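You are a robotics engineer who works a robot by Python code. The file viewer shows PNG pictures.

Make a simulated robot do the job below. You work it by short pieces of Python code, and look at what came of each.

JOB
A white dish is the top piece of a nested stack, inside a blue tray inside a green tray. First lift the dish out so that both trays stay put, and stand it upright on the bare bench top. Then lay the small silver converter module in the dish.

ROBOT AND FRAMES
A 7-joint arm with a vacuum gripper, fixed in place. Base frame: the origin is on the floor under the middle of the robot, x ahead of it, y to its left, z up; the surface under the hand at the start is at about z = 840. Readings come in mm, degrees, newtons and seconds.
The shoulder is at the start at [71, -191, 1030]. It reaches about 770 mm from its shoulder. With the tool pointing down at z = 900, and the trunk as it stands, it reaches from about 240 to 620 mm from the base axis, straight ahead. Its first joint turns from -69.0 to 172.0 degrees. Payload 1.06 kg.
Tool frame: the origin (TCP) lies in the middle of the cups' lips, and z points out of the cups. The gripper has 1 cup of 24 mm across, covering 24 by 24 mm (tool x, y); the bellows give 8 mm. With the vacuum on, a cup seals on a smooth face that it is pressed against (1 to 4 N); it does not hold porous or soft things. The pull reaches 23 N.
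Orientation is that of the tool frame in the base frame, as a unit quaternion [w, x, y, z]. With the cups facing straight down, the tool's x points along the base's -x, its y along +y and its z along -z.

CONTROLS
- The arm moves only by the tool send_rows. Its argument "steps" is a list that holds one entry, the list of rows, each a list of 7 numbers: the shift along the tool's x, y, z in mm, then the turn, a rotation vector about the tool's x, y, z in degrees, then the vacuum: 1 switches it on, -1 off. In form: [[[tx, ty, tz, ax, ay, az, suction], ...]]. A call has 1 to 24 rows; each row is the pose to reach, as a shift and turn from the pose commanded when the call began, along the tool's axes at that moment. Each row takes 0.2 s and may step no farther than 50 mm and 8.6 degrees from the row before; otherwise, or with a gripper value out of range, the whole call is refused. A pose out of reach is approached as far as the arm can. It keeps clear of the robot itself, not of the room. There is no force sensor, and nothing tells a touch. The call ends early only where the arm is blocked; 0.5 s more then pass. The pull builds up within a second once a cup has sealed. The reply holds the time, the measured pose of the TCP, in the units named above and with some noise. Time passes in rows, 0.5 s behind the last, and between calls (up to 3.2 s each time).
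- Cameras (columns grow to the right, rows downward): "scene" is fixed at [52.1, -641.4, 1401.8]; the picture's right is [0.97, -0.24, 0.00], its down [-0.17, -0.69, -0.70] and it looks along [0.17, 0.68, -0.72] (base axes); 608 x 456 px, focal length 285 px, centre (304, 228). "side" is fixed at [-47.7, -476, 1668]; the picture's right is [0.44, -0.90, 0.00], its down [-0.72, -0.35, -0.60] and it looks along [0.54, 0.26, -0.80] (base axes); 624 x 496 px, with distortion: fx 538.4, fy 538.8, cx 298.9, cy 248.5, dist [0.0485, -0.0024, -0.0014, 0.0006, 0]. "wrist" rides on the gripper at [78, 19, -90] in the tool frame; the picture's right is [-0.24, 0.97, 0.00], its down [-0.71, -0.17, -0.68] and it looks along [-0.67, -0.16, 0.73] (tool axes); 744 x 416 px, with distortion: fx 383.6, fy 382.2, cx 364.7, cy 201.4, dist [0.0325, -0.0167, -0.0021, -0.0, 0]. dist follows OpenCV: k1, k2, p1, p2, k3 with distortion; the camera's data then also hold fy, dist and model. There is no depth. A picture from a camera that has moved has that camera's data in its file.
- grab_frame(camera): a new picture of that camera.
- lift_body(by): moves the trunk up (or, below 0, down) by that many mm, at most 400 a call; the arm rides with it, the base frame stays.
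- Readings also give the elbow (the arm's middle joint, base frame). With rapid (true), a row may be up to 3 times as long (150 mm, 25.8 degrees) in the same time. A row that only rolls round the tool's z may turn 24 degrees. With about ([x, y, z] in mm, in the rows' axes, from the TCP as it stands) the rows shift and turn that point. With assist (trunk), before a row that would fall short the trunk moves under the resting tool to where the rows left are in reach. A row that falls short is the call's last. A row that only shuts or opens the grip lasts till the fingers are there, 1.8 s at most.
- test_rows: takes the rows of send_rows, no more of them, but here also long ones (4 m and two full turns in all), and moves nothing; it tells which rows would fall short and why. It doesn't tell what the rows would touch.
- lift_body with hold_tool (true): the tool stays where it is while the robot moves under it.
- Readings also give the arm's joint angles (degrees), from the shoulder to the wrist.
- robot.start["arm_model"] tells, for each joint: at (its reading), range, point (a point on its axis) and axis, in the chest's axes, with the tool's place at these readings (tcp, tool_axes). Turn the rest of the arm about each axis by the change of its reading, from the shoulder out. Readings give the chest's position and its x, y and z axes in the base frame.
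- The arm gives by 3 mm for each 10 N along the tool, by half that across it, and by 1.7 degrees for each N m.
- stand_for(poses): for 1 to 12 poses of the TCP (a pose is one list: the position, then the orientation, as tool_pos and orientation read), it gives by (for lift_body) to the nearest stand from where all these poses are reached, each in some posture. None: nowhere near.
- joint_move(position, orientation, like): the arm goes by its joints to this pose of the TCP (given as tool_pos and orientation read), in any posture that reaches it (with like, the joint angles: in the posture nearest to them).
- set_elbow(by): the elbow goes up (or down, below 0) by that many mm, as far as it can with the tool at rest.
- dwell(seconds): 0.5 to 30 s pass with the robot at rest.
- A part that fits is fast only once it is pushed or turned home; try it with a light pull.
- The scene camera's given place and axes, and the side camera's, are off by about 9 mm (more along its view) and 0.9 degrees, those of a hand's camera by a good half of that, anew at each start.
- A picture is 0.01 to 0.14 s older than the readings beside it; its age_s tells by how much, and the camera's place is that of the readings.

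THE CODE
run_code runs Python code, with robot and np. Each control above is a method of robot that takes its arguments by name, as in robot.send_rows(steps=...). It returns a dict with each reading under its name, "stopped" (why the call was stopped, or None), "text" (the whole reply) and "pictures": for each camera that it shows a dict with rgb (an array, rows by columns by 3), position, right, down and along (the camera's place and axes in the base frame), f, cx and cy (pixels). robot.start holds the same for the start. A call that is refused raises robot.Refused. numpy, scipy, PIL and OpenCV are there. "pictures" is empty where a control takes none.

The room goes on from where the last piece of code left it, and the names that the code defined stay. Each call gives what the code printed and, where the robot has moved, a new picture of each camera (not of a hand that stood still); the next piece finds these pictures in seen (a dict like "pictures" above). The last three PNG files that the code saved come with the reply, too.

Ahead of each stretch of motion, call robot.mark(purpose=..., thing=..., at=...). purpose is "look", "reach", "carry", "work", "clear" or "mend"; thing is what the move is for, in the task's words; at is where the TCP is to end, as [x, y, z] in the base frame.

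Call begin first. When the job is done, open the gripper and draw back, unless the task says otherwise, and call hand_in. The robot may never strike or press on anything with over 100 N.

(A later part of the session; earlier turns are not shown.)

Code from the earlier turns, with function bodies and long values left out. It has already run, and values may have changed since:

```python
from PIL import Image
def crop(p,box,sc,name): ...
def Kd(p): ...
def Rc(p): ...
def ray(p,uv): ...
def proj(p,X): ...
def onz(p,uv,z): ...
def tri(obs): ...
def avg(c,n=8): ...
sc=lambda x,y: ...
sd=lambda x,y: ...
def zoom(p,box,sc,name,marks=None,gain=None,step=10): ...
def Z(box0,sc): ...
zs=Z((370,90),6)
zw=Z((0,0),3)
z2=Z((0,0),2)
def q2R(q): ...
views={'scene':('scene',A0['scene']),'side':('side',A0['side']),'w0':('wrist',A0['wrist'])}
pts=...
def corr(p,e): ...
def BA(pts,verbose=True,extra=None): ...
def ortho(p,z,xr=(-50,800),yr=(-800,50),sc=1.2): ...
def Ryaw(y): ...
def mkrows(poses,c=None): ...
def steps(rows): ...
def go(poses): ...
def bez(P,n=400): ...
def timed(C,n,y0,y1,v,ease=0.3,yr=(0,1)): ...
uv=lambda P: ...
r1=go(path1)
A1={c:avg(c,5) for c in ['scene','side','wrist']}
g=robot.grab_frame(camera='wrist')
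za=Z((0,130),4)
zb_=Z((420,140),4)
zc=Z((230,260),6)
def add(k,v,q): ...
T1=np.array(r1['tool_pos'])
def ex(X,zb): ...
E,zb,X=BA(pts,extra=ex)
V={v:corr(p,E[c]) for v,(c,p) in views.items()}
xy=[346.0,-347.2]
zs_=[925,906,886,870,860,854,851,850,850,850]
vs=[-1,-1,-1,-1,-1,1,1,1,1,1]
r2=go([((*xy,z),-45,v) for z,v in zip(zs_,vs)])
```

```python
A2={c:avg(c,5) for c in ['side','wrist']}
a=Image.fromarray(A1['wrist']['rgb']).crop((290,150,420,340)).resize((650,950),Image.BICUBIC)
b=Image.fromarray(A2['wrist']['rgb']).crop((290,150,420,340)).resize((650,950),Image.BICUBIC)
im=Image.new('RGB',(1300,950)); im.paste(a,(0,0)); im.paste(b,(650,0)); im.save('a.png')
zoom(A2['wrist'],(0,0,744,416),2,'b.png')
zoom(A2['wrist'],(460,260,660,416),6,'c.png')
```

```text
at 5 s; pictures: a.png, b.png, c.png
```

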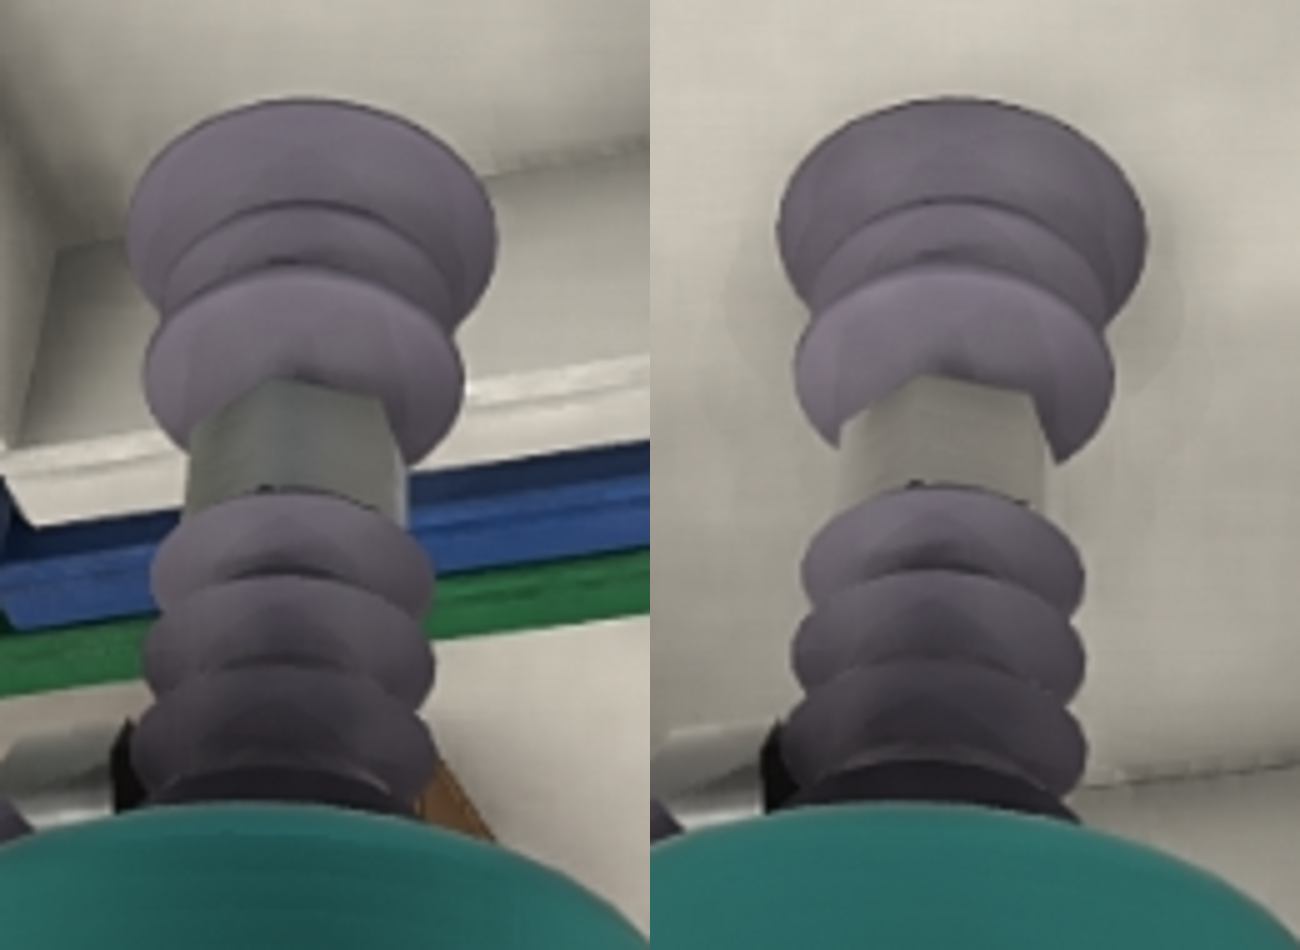

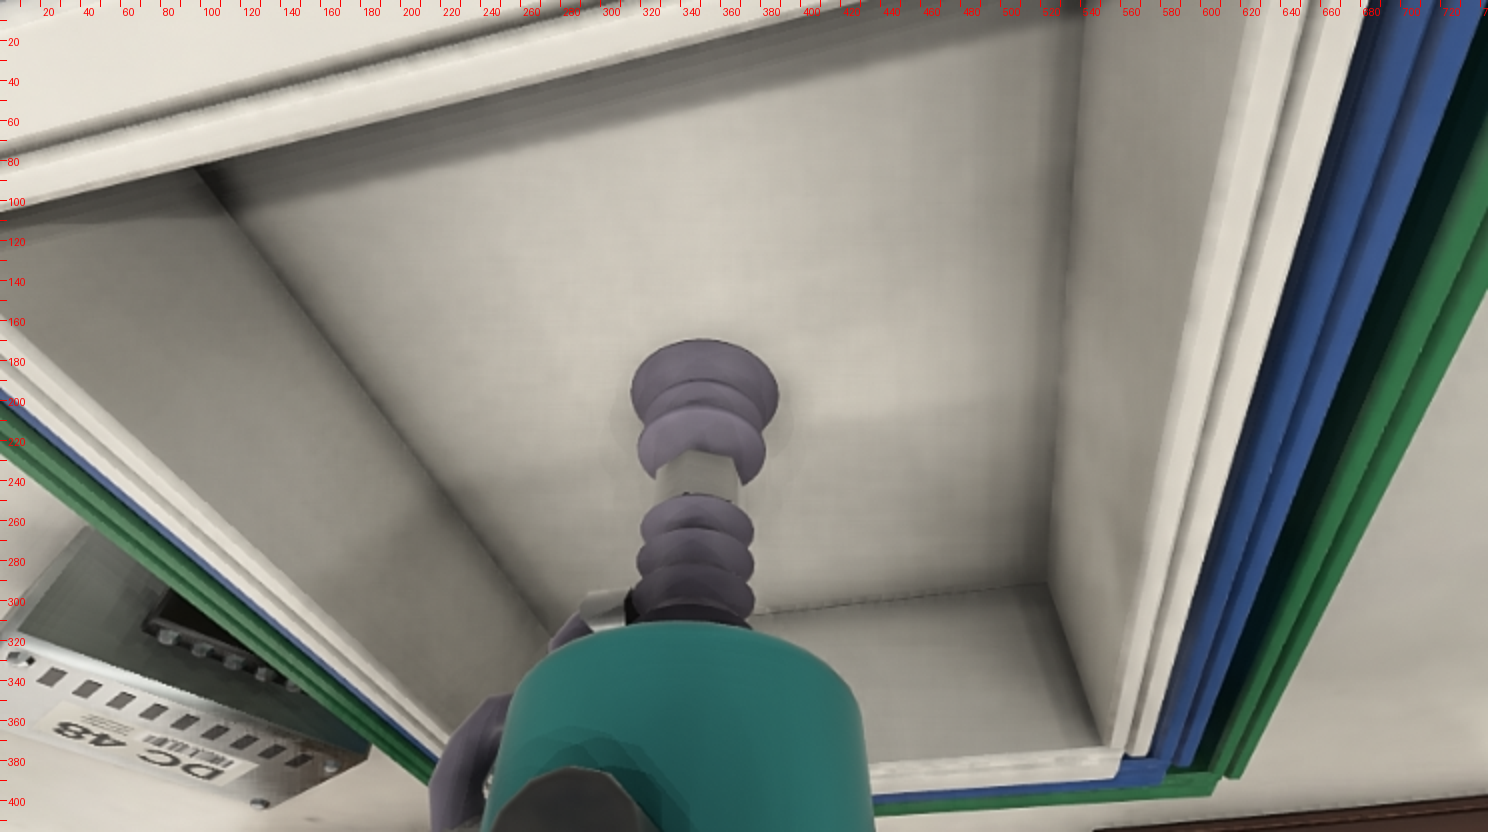

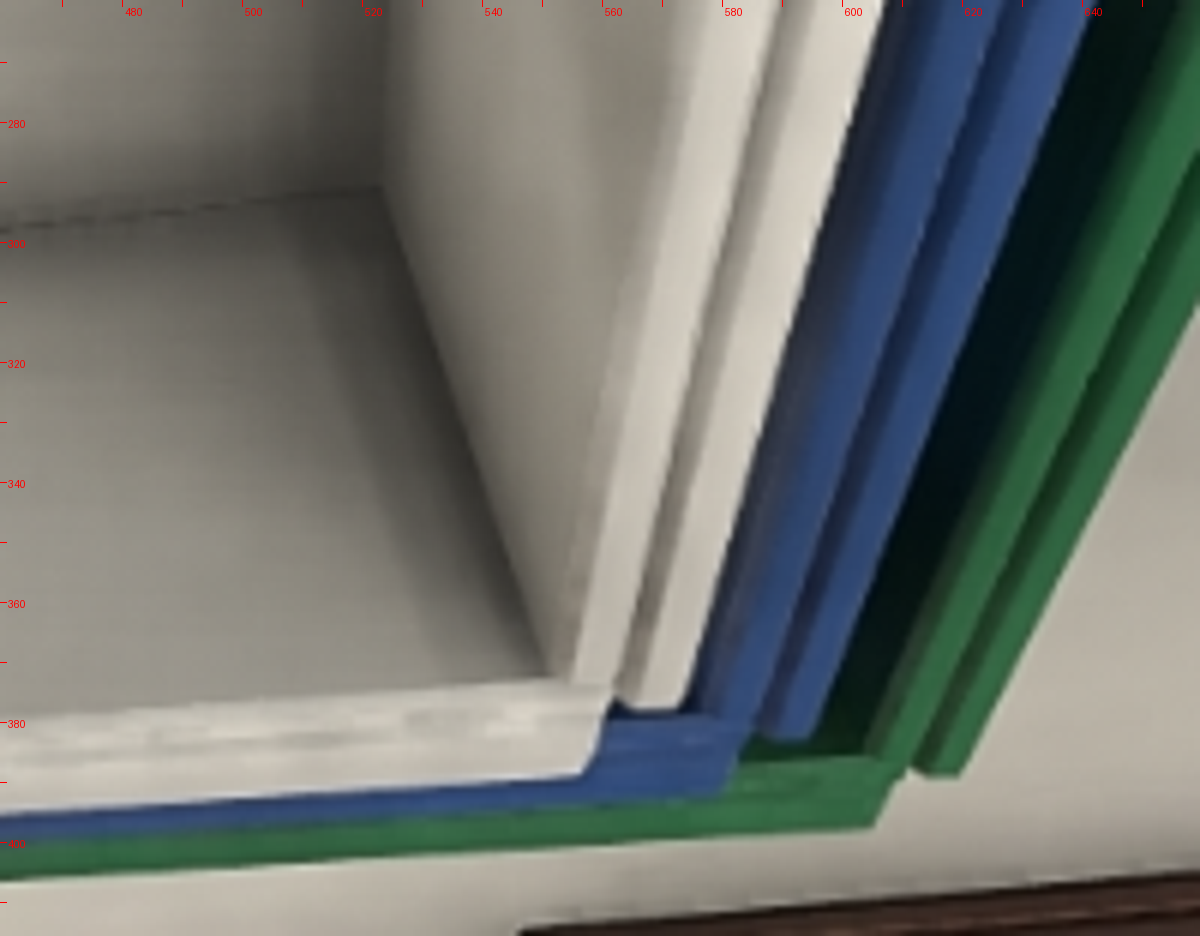

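```python
views['w2']=('wrist',A2['wrist'])
ze=Z((460,260),6)
pts['fFR']=('f',{'w1':zb_(250,117),'w2':ze(383,185)})
add('iFR','w2',ze(562,680)); add('lFR','w2',ze(588,774)); add('gl','w2',ze(876,826))
add('m1','w2',z2(17,659)); add('m2','w2',z2(333,766)); add('m3','w2',z2(260,803))
add('M2','w2',ze(518,930))
T2=np.array(r2['tool_pos'])
E,zb,X=BA(pts,extra=ex)
V={v:corr(p,E[c]) for v,(c,p) in views.items()}
print(A2['wrist']['position'])
for z in [846,848,850,852,854]:
    print(z,'wall line w1',uv(onz(V['w1'],z2(424,18),z)),uv(onz(V['w1'],za(1205,282),z)),'w2',uv(onz(V['w2'],z2(200,172),z)),uv(onz(V['w2'],z2(545,628),z)))
print([uv(X[k]) for k in ['iNL','iNR','iFR','iFL','fFR']])
```

```text
scene [ 1.23 -3.98 13.32 -0.03 -0.52  0.72]
side [ 5.42  2.64  1.45 -0.38 -0.22  0.46]
wrist [ 5.29 -0.62 -8.46 -0.72  0.49  0.62]
zb 839.0646023630559 1.5751557916761931 cost 39.43047776443309
A [ 429.  -147.5  839.1] [1.2 1.  1.6] {'scene': 0.3, 'w0': 0.5, 'side': 0.2}
B [ 498.8 -183.3  839.1] [1.5 1.2 1.6] {'scene': 0.2, 'w0': 0.3}
C [ 586.1 -177.8  839. ] [1.9 1.5 1.6] {'scene': 0.3, 'w0': 0.4}
D [ 612.9 -129.5  839. ] [1.9 1.5 1.6] {'scene': 0.1, 'w0': 0.1}
F [ 642.6 -231.   839.1] [2.1 1.6 1.6] {'scene': 0.0, 'side': 0.0}
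G [ 742.6 -203.2  839.1] [2.6 1.9 1.6] {'scene': 0.2, 'side': 0.1}
H [ 655.6 -294.1  839. ] [2.  1.6 1.6] {'scene': 0.1, 'side': 0.1, 'w0': 0.3}
I [ 558.1 -285.1  839.1] [1.6 1.3 1.6] {'scene': 0.2, 'w0': 0.2, 'w1': 0.2}
J [ 452.9 -484.5  839. ] [1.5 1.4 1.6] {'scene': 0.0, 'side': 0.1, 'w0': 0.2}
K [ 243.4 -382.6  839.1] [1.1 1.1 1.6] {'scene': 0.2, 'side': 0.2}
PC0 [536.  -56.8 839.1] [1.6 1.3 1.6] {'side': 0.1, 'w0': 0.2}
PC1 [ 720.1 -167.8  839.1] [2.5 1.9 1.6] {'scene': 0.3, 'side': 0.2}
PC2 [863.5  72.1 839.1] [3.5 2.4 1.6] {'scene': 0.2, 'w0': 0.4}
FB1 [850.1 -57.8 839.3] [4.  2.4 3.3] {'scene': 0.1, 'side': 0.1, 'w0': 0.2}
FB2 [ 902.5 -164.4  837. ] [4.  2.4 3.2] {'scene': 0.3, 'side': 0.2, 'w0': 0.1}
M1 [ 676.8 -363.4  839.2] [2.2 1.7 2. ] {'scene': 0.3, 'side': 0.2, 'w0': 0.2, 'w1': 0.3}
M2 [ 589.  -471.   837.9] [1.9 1.7 1.9] {'side': 0.5, 'w0': 0.3, 'w1': 1.1, 'w2': 0.9}
pad1 [918.1 112.7 847.4] [6.1 3.6 4.1] {'scene': 0.0, 'w0': 0.0}
pad2 [1139.1  268.5  848.3] [8.9 6.  5. ] {'scene': 0.1, 'w0': 0.4, 'side': 0.3}
frag [ 876.7 -110.5  916.3] [3.7 2.3 2.7] {'scene': 0.1, 'side': 0.2, 'w0': 0.2}
m1 [ 257.3 -469.8  868.9] [0.9 1.2 1.2] {'scene': 0.3, 'side': 0.4, 'w1': 1.4, 'w2': 0.9}
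m2 [ 323.3 -489.8  868.6] [1.  1.2 1.2] {'scene': 0.2, 'side': 0.2, 'w1': 0.3, 'w2': 0.6}
m3 [ 312.3 -525.   868.9] [1.1 1.3 1.2] {'scene': 0.4, 'side': 0.2, 'w1': 0.8, 'w2': 0.6}
m4 [ 247.  -505.9  869.1] [1.  1.3 1.3] {'scene': 0.2, 'side': 0.5, 'w1': 0.6}
T0 [ 385.2 -104.3 1133.9]  {'scene': 0.6, 'side': 0.2, 'w0': 3.2}
T1 [ 345.5 -346.2  936.8]  {'side': 0.9, 'w1': 2.0}
iFR [ 433.5 -352.7  886.1] [1.3 1.1 1.3] {'w0': 1.0, 'w1': 2.2, 'side': 1.0, 'scene': 0.8, 'w2': 0.8}
iNR [ 353.5 -433.7  886.3] [1.  1.1 1.3] {'w1': 0.5, 'side': 0.1, 'scene': 0.7}
iFL [ 340.1 -261.   886.1] [1.2 1.1 1.3] {'side': 0.3, 'scene': 0.5}
iNL [ 260.8 -340.5  886.3] [1.2 1.  1.4] {'side': 0.4, 'scene': 0.8}
fNR [ 355.8 -439.5  846.7] [2.1 6.9 7.5] {'w0': 0.0, 'w1': 0.0}
lFR [ 445.9 -361.   885.8] [1.1 1.  1.2] {'w0': 0.7, 'w1': 0.8, 'side': 0.7, 'scene': 0.6, 'w2': 0.3}
gl [ 502.  -374.7  872.7] [1.3 1.2 1.3] {'w0': 0.6, 'w1': 0.8, 'side': 0.7, 'scene': 0.3, 'w2': 0.4}
box [ 314.8 -705.3  839.1] [1.6 2.2 2. ] {'w1': 0.8, 'side': 0.4}
fFR [ 437.2 -355.8  848.1] [1.7 1.3 1.7] {'w1': 1.5, 'w2': 0.7}
[ 303.9 -277.6  941.3]
846 wall line w1 [443.5 -58.5 846. ] [563.  -59.5 846. ] w2 [437.3 -60.6 846. ] [559.7 -59.9 846. ]
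848 wall line w1 [443.1 -57.6 848. ] [561.4 -58.6 848. ] w2 [436.7 -58.9 848. ] [556.6 -58.2 848. ]
850 wall line w1 [442.7 -56.7 850. ] [559.7 -57.7 850. ] w2 [436.1 -57.2 850. ] [553.6 -56.5 850. ]
852 wall line w1 [442.3 -55.8 852. ] [558.  -56.8 852. ] w2 [435.5 -55.5 852. ] [550.6 -54.8 852. ]
854 wall line w1 [442.  -54.9 854. ] [556.4 -55.9 854. ] w2 [434.8 -53.8 854. ] [547.5 -53.1 854. ]
[array([425.2, -56.3, 886.3]), array([556.6, -56.7, 886.3]), array([555.9,  57.2, 886.1]), array([425.1,  55.9, 886.1]), array([560.7,  57.6, 848.1])]
at 5 s; pictures: none, as the robot has not moved
```

```python
robot.mark(purpose='reach',thing='white dish',at=[346,-347,844])
r3=go([((*xy,z),-45,1) for z in [846,843.5,843,843,843]])
A3={c:avg(c,4) for c in ['side','wrist']}
a=Image.fromarray(A2['wrist']['rgb']).crop((290,150,420,340)).resize((650,950),Image.BICUBIC)
b=Image.fromarray(A3['wrist']['rgb']).crop((290,150,420,340)).resize((650,950),Image.BICUBIC)
im=Image.new('RGB',(1300,950)); im.paste(a,(0,0)); im.paste(b,(650,0)); im.save('a.png')
```

```text
clock: 5.9
tool_pos: [345.1, -346.3, 848.9]
orientation: [0.001, 0.382, 0.924, 0.0]
joint angles: [133.3, 88.7, -102.0, 113.8, -89.9, 89.9, -110.0]
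elbow: [107.4, -490.4, 1031.8]
joints allow a turn about the tool's z of: [280.0, -60.0]
trunk travel left (down, up): [-326.0, 166.0]
chest position: [53.9, -0.1, 1041.8]
chest axes: [[0.8545, -0.0002, -0.5195], [0.0, 1.0, -0.0004], [0.5195, 0.0003, 0.8545]]
at 6 s; pictures: scene, wrist, side, a.png
```

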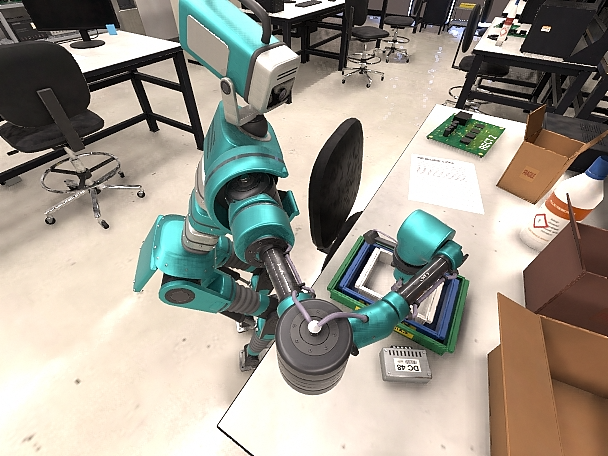

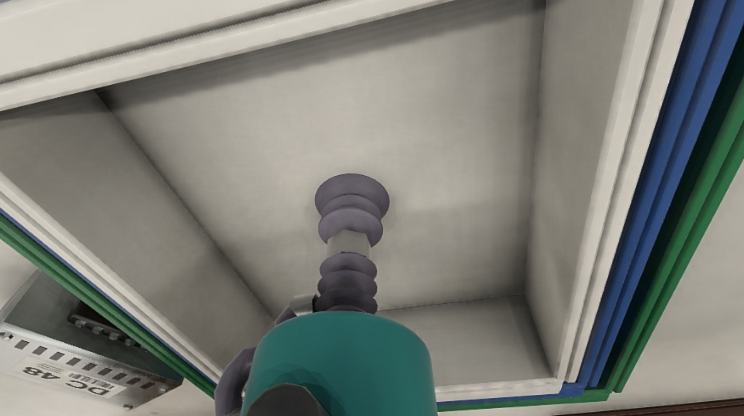

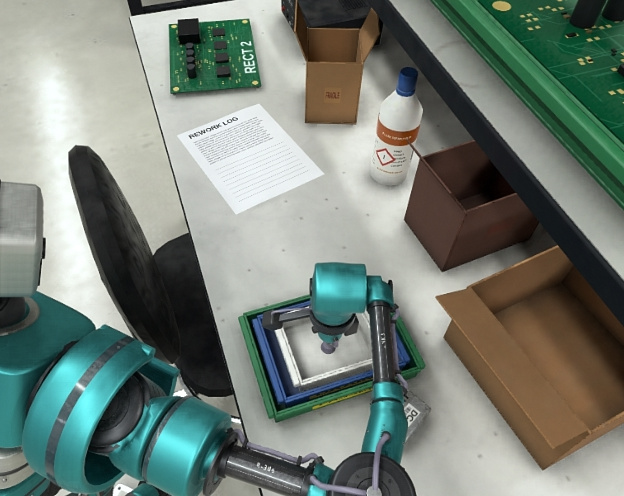

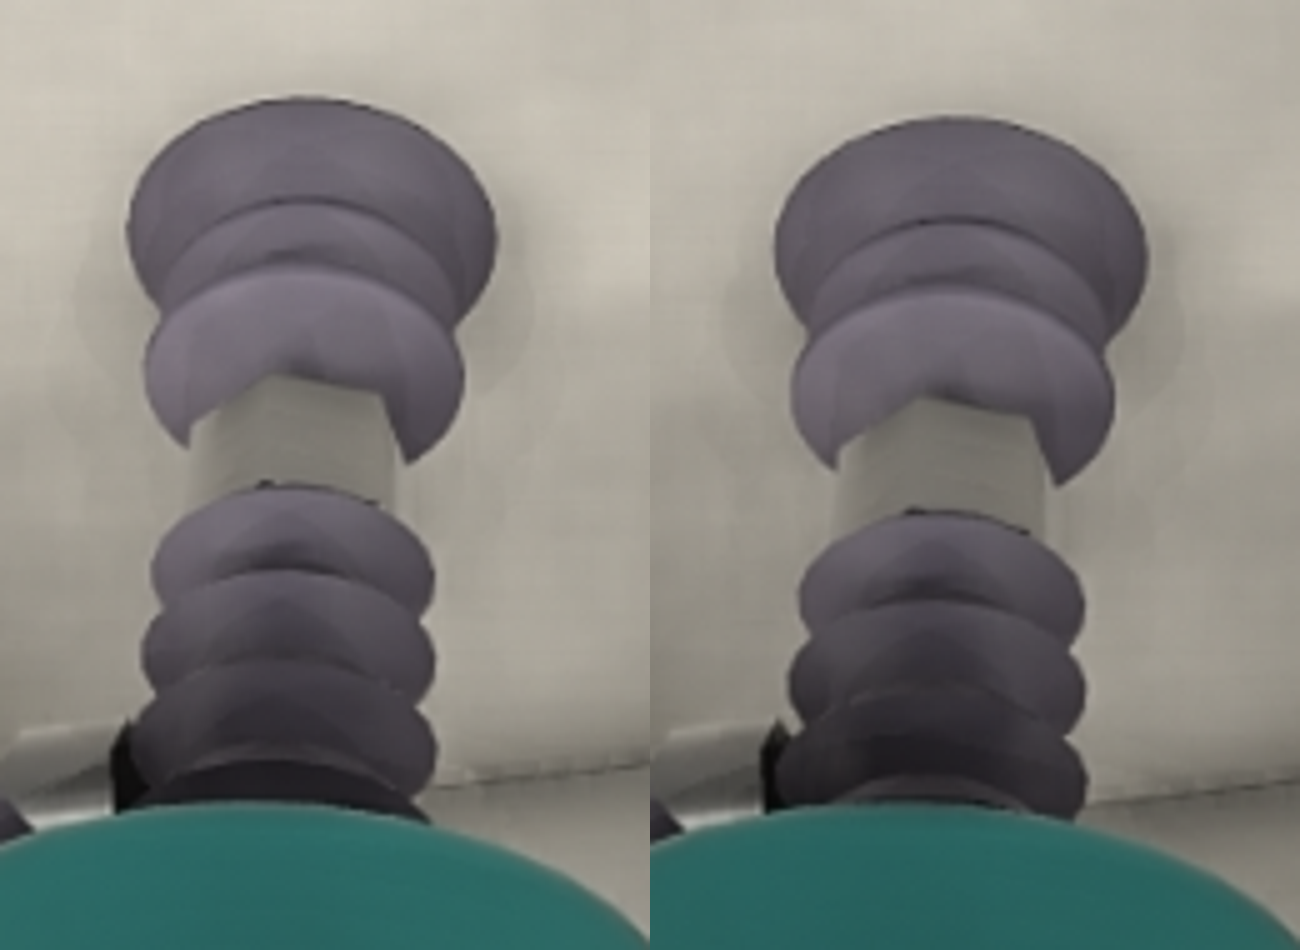

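```python
robot.mark(purpose='carry',thing='white dish',at=[346,-347,915])
r4=go([((*xy,z),-45,1) for z in [848,854,863,875,889,903,915]])
A4={c:avg(c,4) for c in ['scene','side','wrist']}
zoom(A4['side'],(220,250,450,460),5,'a.png')
zoom(A4['scene'],(310,200,490,400),5,'b.png')
```

```text
clock: 7.7
tool_pos: [345.3, -346.7, 915.7]
orientation: [-0.001, 0.382, 0.924, -0.003]
joint angles: [137.8, 87.2, -93.9, 112.0, -84.6, 101.6, -109.8]
elbow: [112.3, -489.6, 1043.5]
joints allow a turn about the tool's z of: [280.0, -60.0]
trunk travel left (down, up): [-326.0, 166.0]
chest position: [52.8, 0.5, 1042.6]
chest axes: [[0.8541, 0.0, -0.5201], [0.0, 1.0, 0.0], [0.5201, 0.0, 0.8541]]
at 8 s; pictures: scene, wrist, side, a.png, b.png
```

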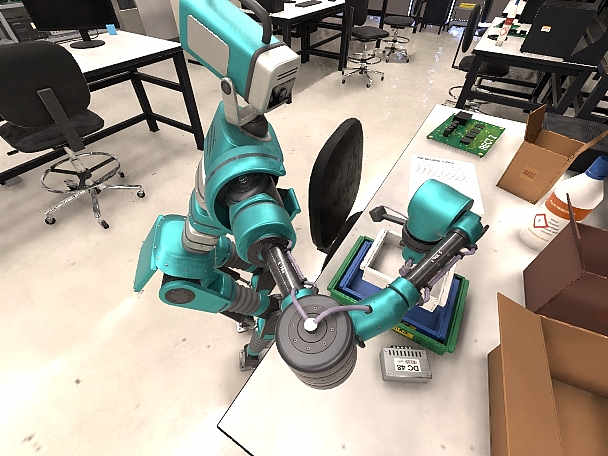

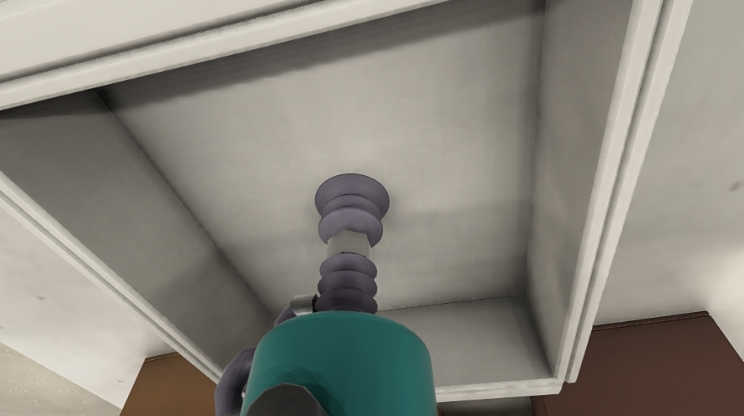

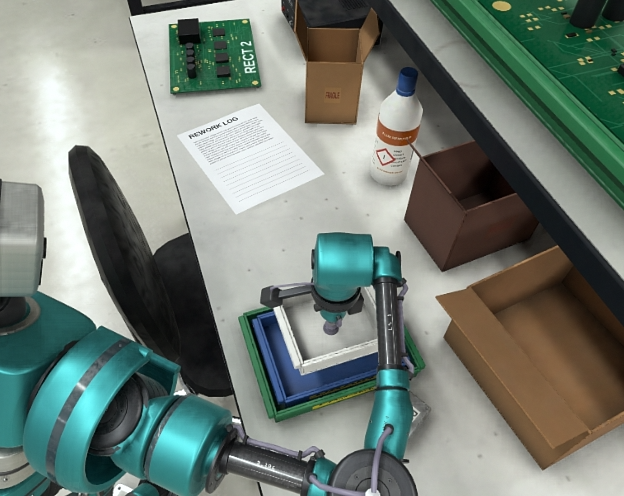

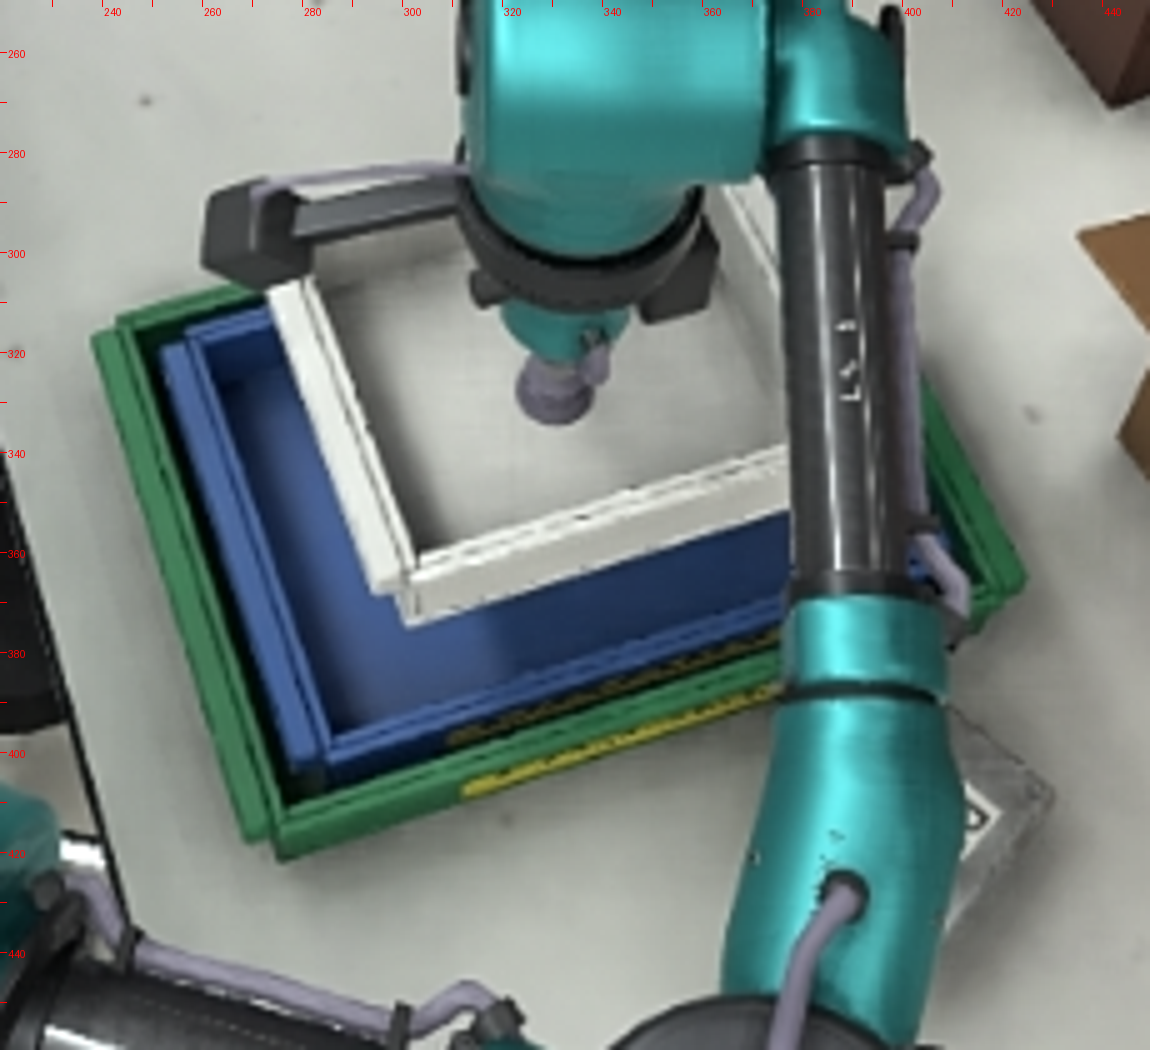

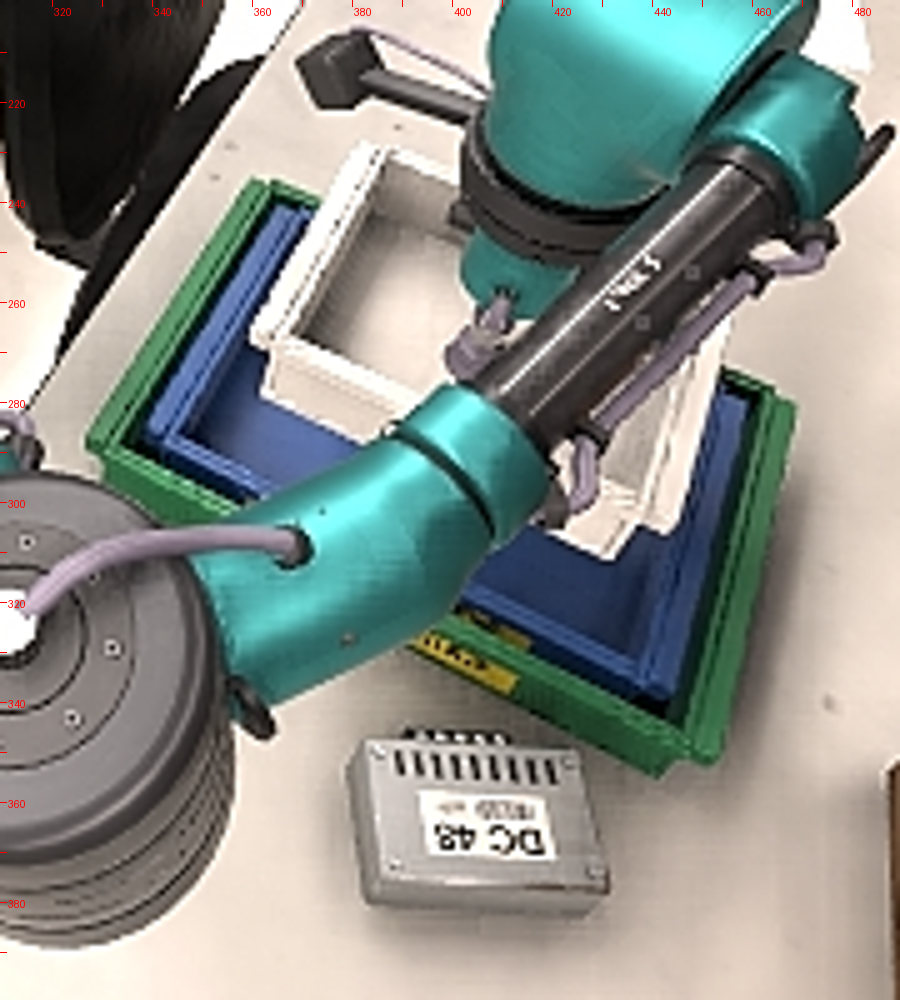

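```python
D=np.array([495.,-198.])
C=bez([[*xy,915],[410,-283,926],[*D,935],[*D,915],[*D,852]])
p5=timed(C,11,-45,-45,1,ease=0.35)
p5=p5[:-1]+[((*D,z),-45,1) for z in [849,844,840.5,839]]
for p,_,_ in p5: print(uv(p))
rows=mkrows(p5); print(steps(rows)); t=robot.test_rows(steps=[rows])['text']; print(t)
assert 'every row' in t
robot.mark(purpose='carry',thing='white dish',at=[*D,841])
r5=go(p5)
A5={c:avg(c,4) for c in ['scene','side','wrist']}
zoom(A5['side'],(190,150,420,360),5,'a.png')
zoom(A5['scene'],(340,150,520,320),6,'b.png')
```

```text
[490.2   5.5 915.8]
[490.1  23.6 917.8]
[490.1  50.4 920.5]
[490.1  81.6 923. ]
[490.1 113.4 924.4]
[490.  145.2 923.9]
[490.  176.6 919. ]
[490.  202.2 902.1]
[490.  209.4 876.5]
[490.  210.  858.4]
[490. 210. 849.]
[490. 210. 844.]
[490.  210.  840.5]
[490. 210. 839.]
(array([ 6.4, 18.2, 26.9, 31.3, 31.8, 31.8, 31.8, 30.6, 26.6, 18.1,  9.4,  5. ,  3.5,  1.5]), array([0., 0., 0., 0., 0., 0., 0., 0., 0., 0., 0., 0., 0., 0.]))
every row is in reach
clock: 10.7
tool_pos: [494.9, -197.9, 841.9]
orientation: [0.0, 0.382, 0.924, -0.001]
joint angles: [121.7, 47.0, -95.5, 85.2, -88.8, 85.6, -96.9]
elbow: [295.4, -389.7, 1049.2]
joints allow a turn about the tool's z of: [270.0, -70.0]
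trunk travel left (down, up): [-326.0, 166.0]
chest position: [50.6, 0.7, 1054.8]
chest axes: [[0.8623, 0.0, -0.5064], [0.0, 1.0, 0.0], [0.5064, 0.0, 0.8623]]
at 11 s; pictures: scene, wrist, side, a.png, b.png
```

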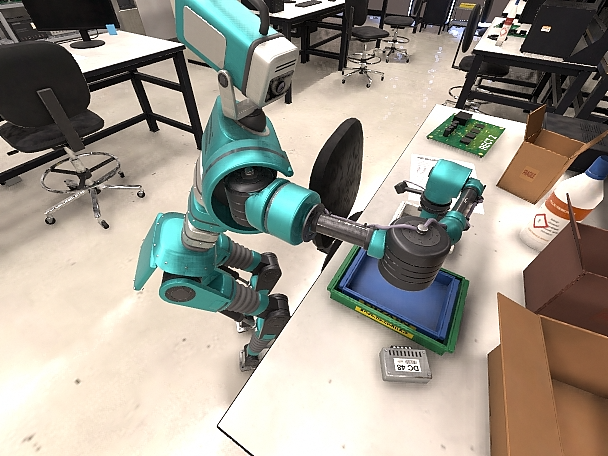

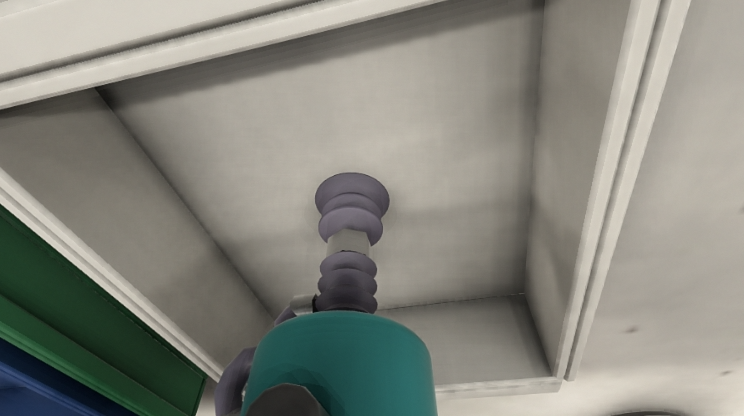

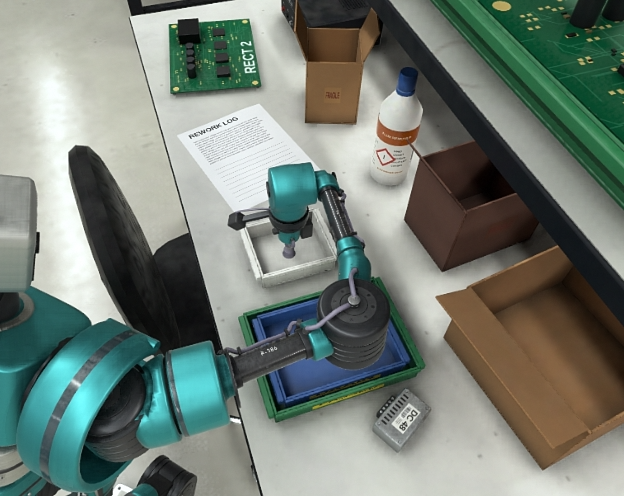

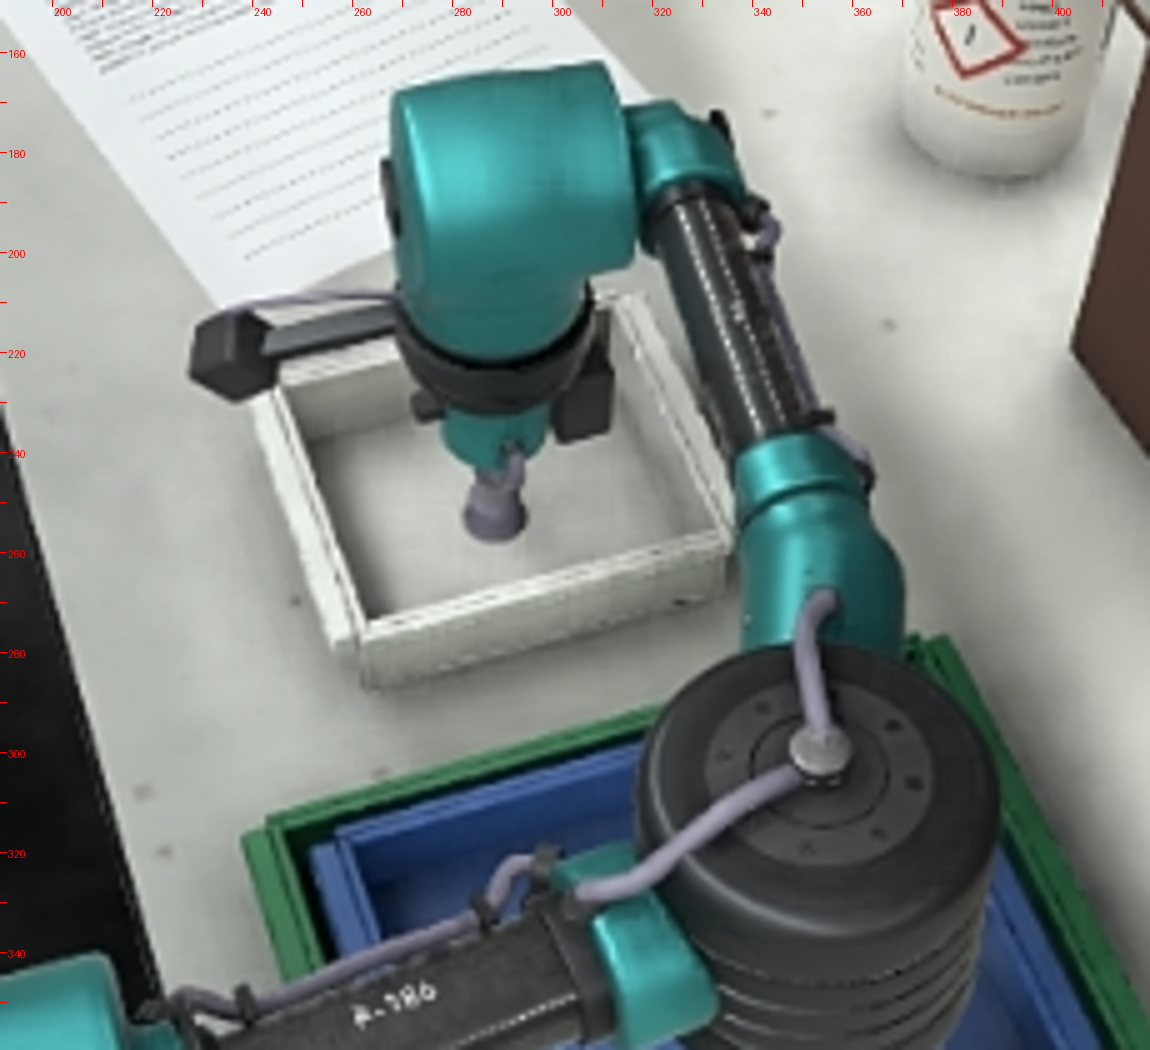

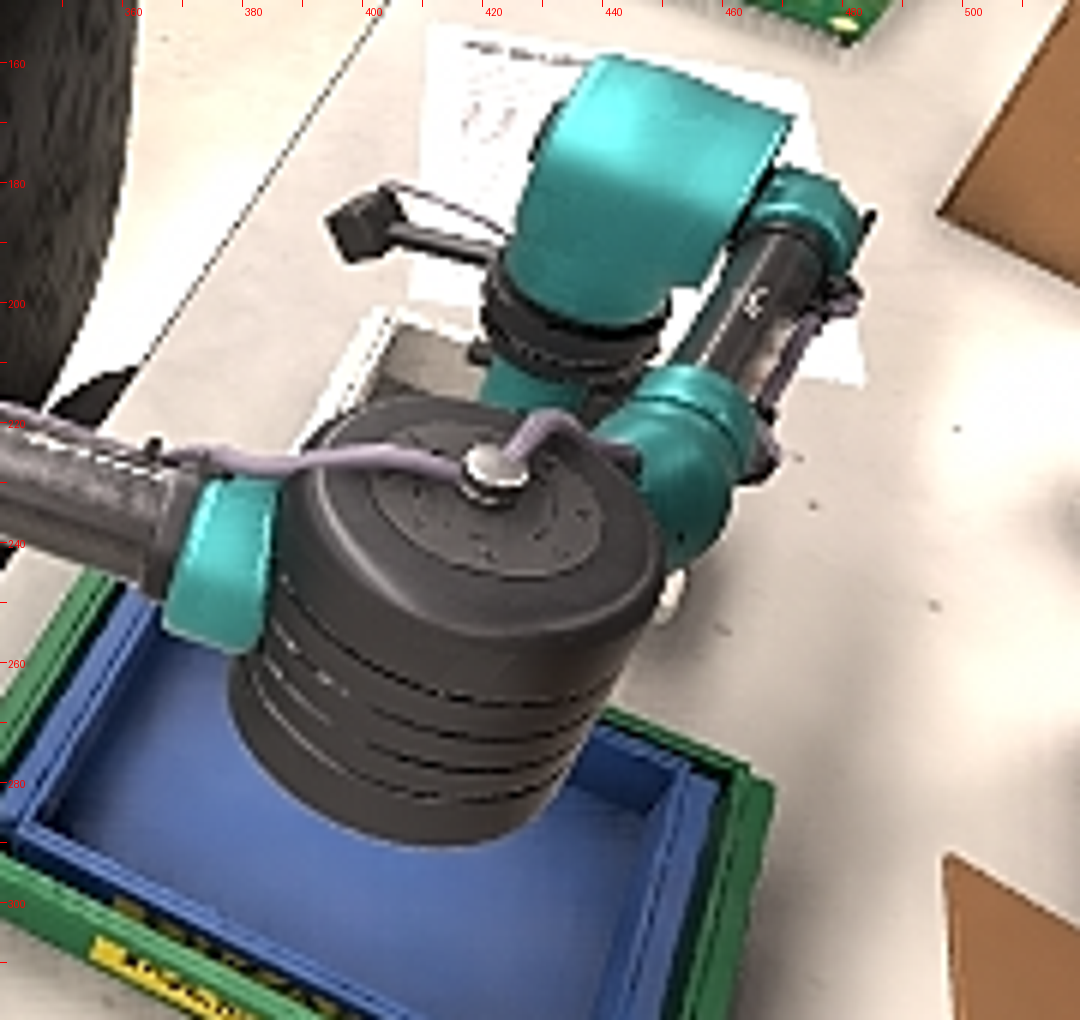

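```python
def cuptop(p):
    g=np.asarray(p['rgb']).astype(float)[160:185,347:357,1].mean(1); th=(g[:5].mean()+g[-5:].mean())/2
    i=np.argmax(g<th); return 160+i-1+(g[i-1]-th)/(g[i-1]-g[i])
print([round(cuptop(a['wrist']),2) for a in (A1,A2,A3,A4,A5)])
w5=corr(A5['wrist'],E['wrist'])
for k in 'CDFHI': print(k,proj(w5,X[k]))
zoom(A5['wrist'],(520,180,744,416),4,'a.png')
zoom(A5['wrist'],(0,180,300,416),4,'b.png')
# module label corners
lab1=[za(502,338),za(767,481),za(702,533),za(442,400)]
for z in [868,869.5]:
    L=np.array([onz(V['w1'],q,z) for q in lab1]); print(z,L,L.mean(0))
print(np.mean([X[k] for k in ['m1','m2','m3','m4']],0))
ortho(V['side'],868,(220,350),(-570,-430),7).save('c.png')
```

```text
[np.float64(169.13), np.float64(168.83), np.float64(172.64), np.float64(172.52), np.float64(171.65)]
C [[578.6 252. ]]
D [[751.9 202.4]]
F [[564.1 344.7]]
H [[495.1 390.3]]
I [[372.1 342.8]]
868 [[ 265.4 -488.2  868. ]
 [ 308.  -500.4  868. ]
 [ 302.2 -520.6  868. ]
 [ 259.7 -508.2  868. ]] [ 283.9 -504.3  868. ]
869.5 [[ 265.8 -486.2  869.5]
 [ 308.  -498.3  869.5]
 [ 302.3 -518.3  869.5]
 [ 260.1 -506.   869.5]] [ 284.  -502.2  869.5]
[ 285.  -497.6  868.9]
at 11 s; pictures: a.png, b.png, c.png
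```

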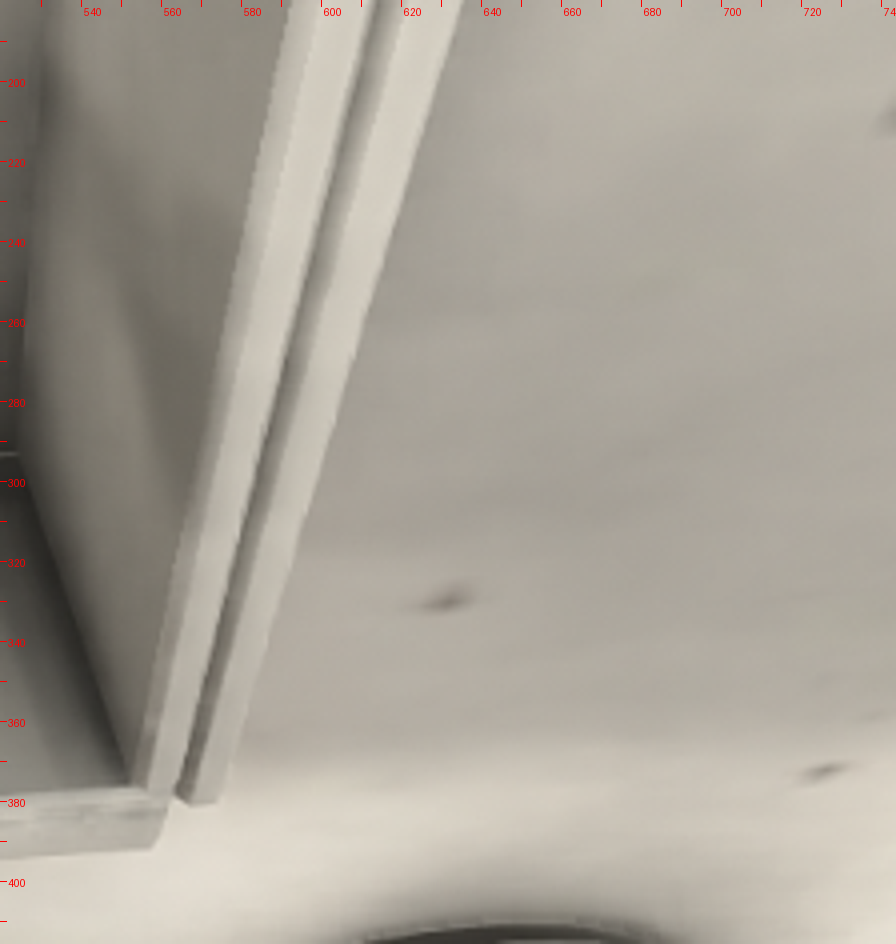

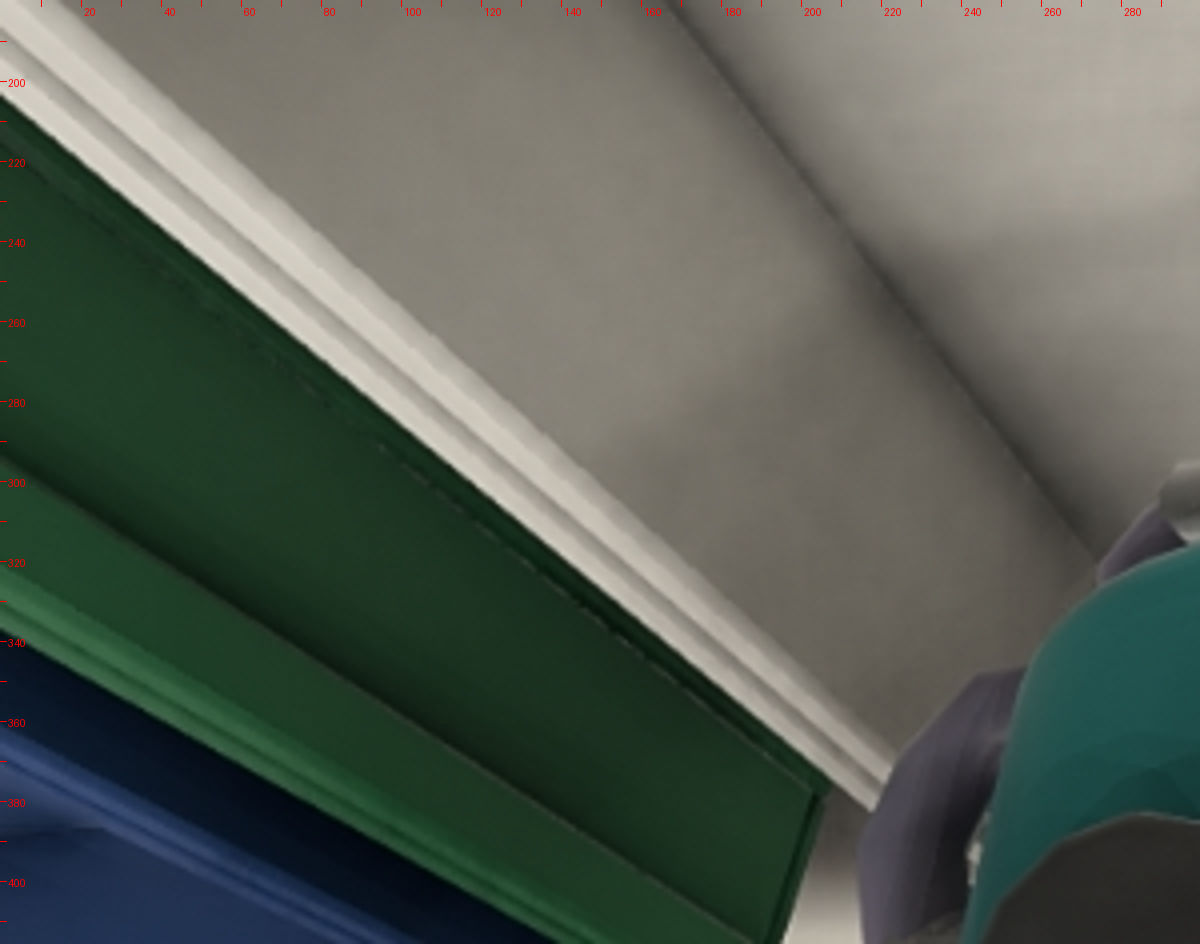

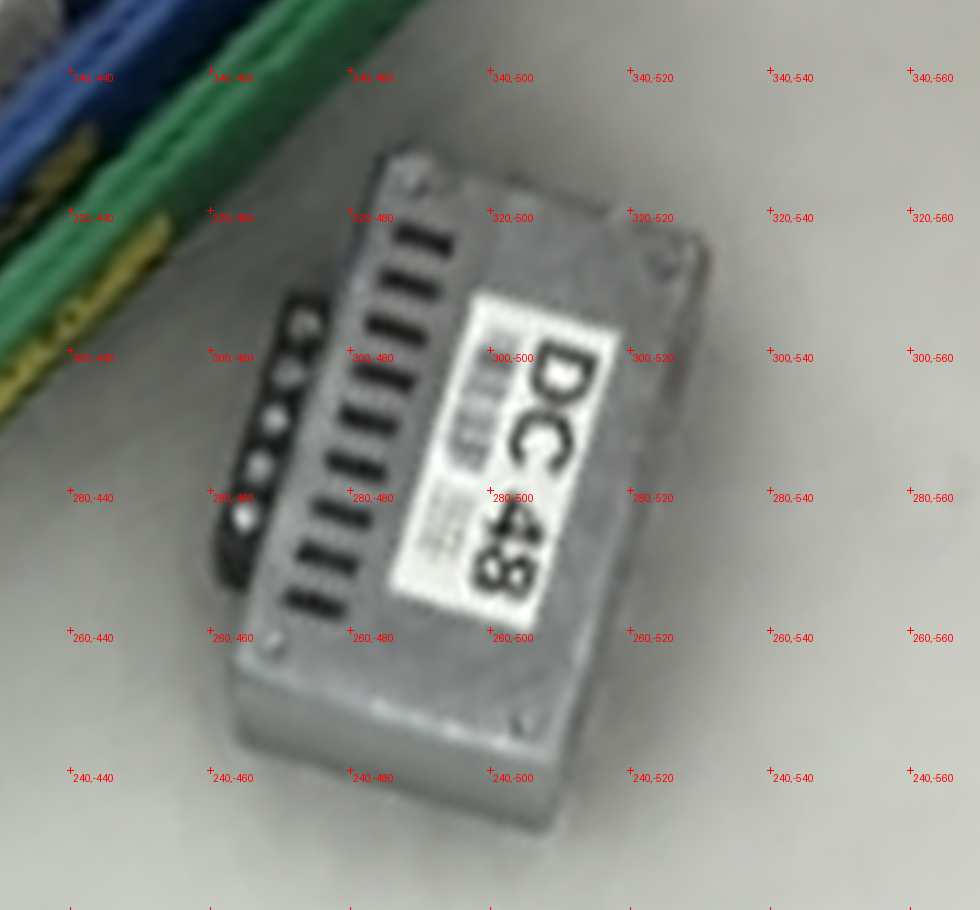

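```python
views['w5']=('wrist',A5['wrist'])
zf=Z((520,180),4)
pts['E']=('b',{'scene':zs(618,817),'w5':zf(447,600)})
add('G','w5',zf(826,771))
pts['T5']=(np.array(r5['tool_pos'])+[0,0,1.5],{'side':Z((190,150),5)(495,515)})
for k in ['T0','T1']:
    for v in list(pts[k][1]):
        if v[0]=='w': pts[k][1][v]=(352.2,198.0)
def ex2(X,zb): return ex(X,zb)+[(X['fFR'][2]-850.9)/0.7]
E,zb,X=BA(pts,extra=ex2)
V={v:corr(p,E[c]) for v,(c,p) in views.items()}
z5=Z((190,150),5)
for z in [836,838,840,842]:
    print(z,'dish bottom corners',uv(onz(V['side'],z5(364,687),z)),uv(onz(V['side'],z5(722,593),z)))
print('green bottom', uv(onz(V['w5'],Z((0,180),4)(826,780),zb)), uv(onz(V['w5'],Z((0,180),4)(0,118),zb)))
```

```text
scene [ 0.36 -3.75 13.31 -0.04 -0.58  0.69]
side [ 4.75  3.21  1.1  -0.41 -0.27  0.42]
wrist [ 5.12 -0.95 -8.38 -0.67  0.52  0.57]
zb 839.1080665576881 1.2286859736425362 cost 41.27049741446161
A [ 428.9 -147.7  839.2] [1.  0.9 1.3] {'scene': 0.3, 'w0': 0.5, 'side': 0.2}
B [ 498.7 -183.6  839.1] [1.3 1.1 1.3] {'scene': 0.2, 'w0': 0.3}
C [ 586.1 -178.2  839.1] [1.6 1.3 1.3] {'scene': 0.3, 'w0': 0.4}
D [ 612.9 -129.9  839.1] [1.6 1.3 1.3] {'scene': 0.1, 'w0': 0.1}
F [ 642.5 -231.4  839.1] [1.8 1.3 1.3] {'scene': 0.0, 'side': 0.0}
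G [ 743.3 -203.1  839.1] [1.8 1.2 1.2] {'scene': 0.3, 'side': 0.2, 'w5': 0.2}
H [ 655.5 -294.6  839.1] [1.6 1.2 1.3] {'scene': 0.1, 'side': 0.1, 'w0': 0.3}
I [ 557.8 -285.4  839.1] [1.2 1.  1.3] {'scene': 0.1, 'w0': 0.2, 'w1': 0.2}
J [ 452.5 -484.7  839. ] [1.3 1.1 1.3] {'scene': 0.0, 'side': 0.1, 'w0': 0.3}
K [ 243.  -382.6  839.1] [1.  1.  1.3] {'scene': 0.2, 'side': 0.1}
PC0 [536.1 -57.2 839.1] [1.3 1.1 1.3] {'side': 0.2, 'w0': 0.2}
PC1 [ 720.2 -168.2  839.1] [2.1 1.5 1.3] {'scene': 0.3, 'side': 0.2}
PC2 [864.   71.5 839.1] [3.  2.  1.3] {'scene': 0.3, 'w0': 0.4}
FB1 [850.1 -58.5 839.6] [3.7 2.1 3.1] {'scene': 0.1, 'side': 0.1, 'w0': 0.2}
FB2 [ 902.4 -165.2  837.3] [3.8 1.9 3. ] {'scene': 0.3, 'side': 0.2, 'w0': 0.1}
M1 [ 676.6 -363.9  839.2] [2.  1.3 1.8] {'scene': 0.3, 'side': 0.2, 'w0': 0.2, 'w1': 0.3}
M2 [ 588.7 -471.4  837.8] [1.8 1.3 1.7] {'side': 0.5, 'w0': 0.4, 'w1': 1.1, 'w2': 0.9}
pad1 [918.2 111.8 847.8] [5.8 3.3 4. ] {'scene': 0.0, 'w0': 0.1}
pad2 [1139.3  267.3  848.9] [8.4 5.5 4.9] {'scene': 0.1, 'w0': 0.4, 'side': 0.3}
frag [ 876.7 -111.2  916.6] [3.4 1.9 2.6] {'scene': 0.1, 'side': 0.2, 'w0': 0.3}
m1 [ 256.9 -469.8  868.7] [0.9 1.  1.1] {'scene': 0.3, 'side': 0.4, 'w1': 1.4, 'w2': 1.0}
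m2 [ 322.9 -489.9  868.4] [0.9 1.  1.1] {'scene': 0.2, 'side': 0.2, 'w1': 0.3, 'w2': 0.6}
m3 [ 311.9 -525.1  868.7] [0.9 1.1 1.1] {'scene': 0.4, 'side': 0.2, 'w1': 0.8, 'w2': 0.6}
m4 [ 246.6 -505.9  868.9] [0.9 1.1 1.2] {'scene': 0.2, 'side': 0.5, 'w1': 0.5}
T0 [ 385.2 -104.3 1133.9]  {'scene': 0.6, 'side': 0.1, 'w0': 2.2}
T1 [ 345.5 -346.2  936.8]  {'side': 1.1, 'w1': 3.0}
iFR [ 433.3 -352.8  885.9] [1.1 0.9 1.1] {'w0': 1.0, 'w1': 2.2, 'side': 0.9, 'scene': 0.8, 'w2': 0.8}
iNR [ 353.2 -433.8  886.1] [0.9 0.9 1.2] {'w1': 0.5, 'side': 0.1, 'scene': 0.8}
iFL [ 340.  -261.1  885.9] [1.2 1.  1.2] {'side': 0.3, 'scene': 0.5}
iNL [ 260.6 -340.5  886.1] [1.2 1.  1.3] {'side': 0.4, 'scene': 0.8}
fNR [ 355.5 -439.7  846.5] [1.9 6.7 7.2] {'w0': 0.1, 'w1': 0.0}
lFR [ 445.7 -361.2  885.6] [1.  0.8 1.1] {'w0': 0.6, 'w1': 0.8, 'side': 0.6, 'scene': 0.6, 'w2': 0.3}
gl [ 501.8 -375.   872.5] [1.2 0.9 1.2] {'w0': 0.6, 'w1': 0.8, 'side': 0.7, 'scene': 0.2, 'w2': 0.5}
box [ 314.2 -705.5  839. ] [1.4 1.9 1.8] {'w1': 0.8, 'side': 0.4}
fFR [ 434.2 -354.2  850.5] [1.6 1.3 0.9] {'w1': 1.9, 'w2': 1.3}
E [ 656.1 -202.9  839.1] [1.5 1.  1.2] {'scene': 0.1, 'w5': 0.1}
T5 [ 494.9 -197.9  843.4]  {'side': 0.3}
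836 dish bottom corners [421.6 156.3 836. ] [561.1 154.5 836. ]
838 dish bottom corners [421.3 155.  838. ] [560.5 153.2 838. ]
840 dish bottom corners [421.  153.7 840. ] [559.9 151.9 840. ]
842 dish bottom corners [420.8 152.5 842. ] [559.3 150.6 842. ]
green bottom [613.6  85.7 839.1] [470.3  83.3 839.1]
at 11 s; pictures: none, as the robot has not moved
```

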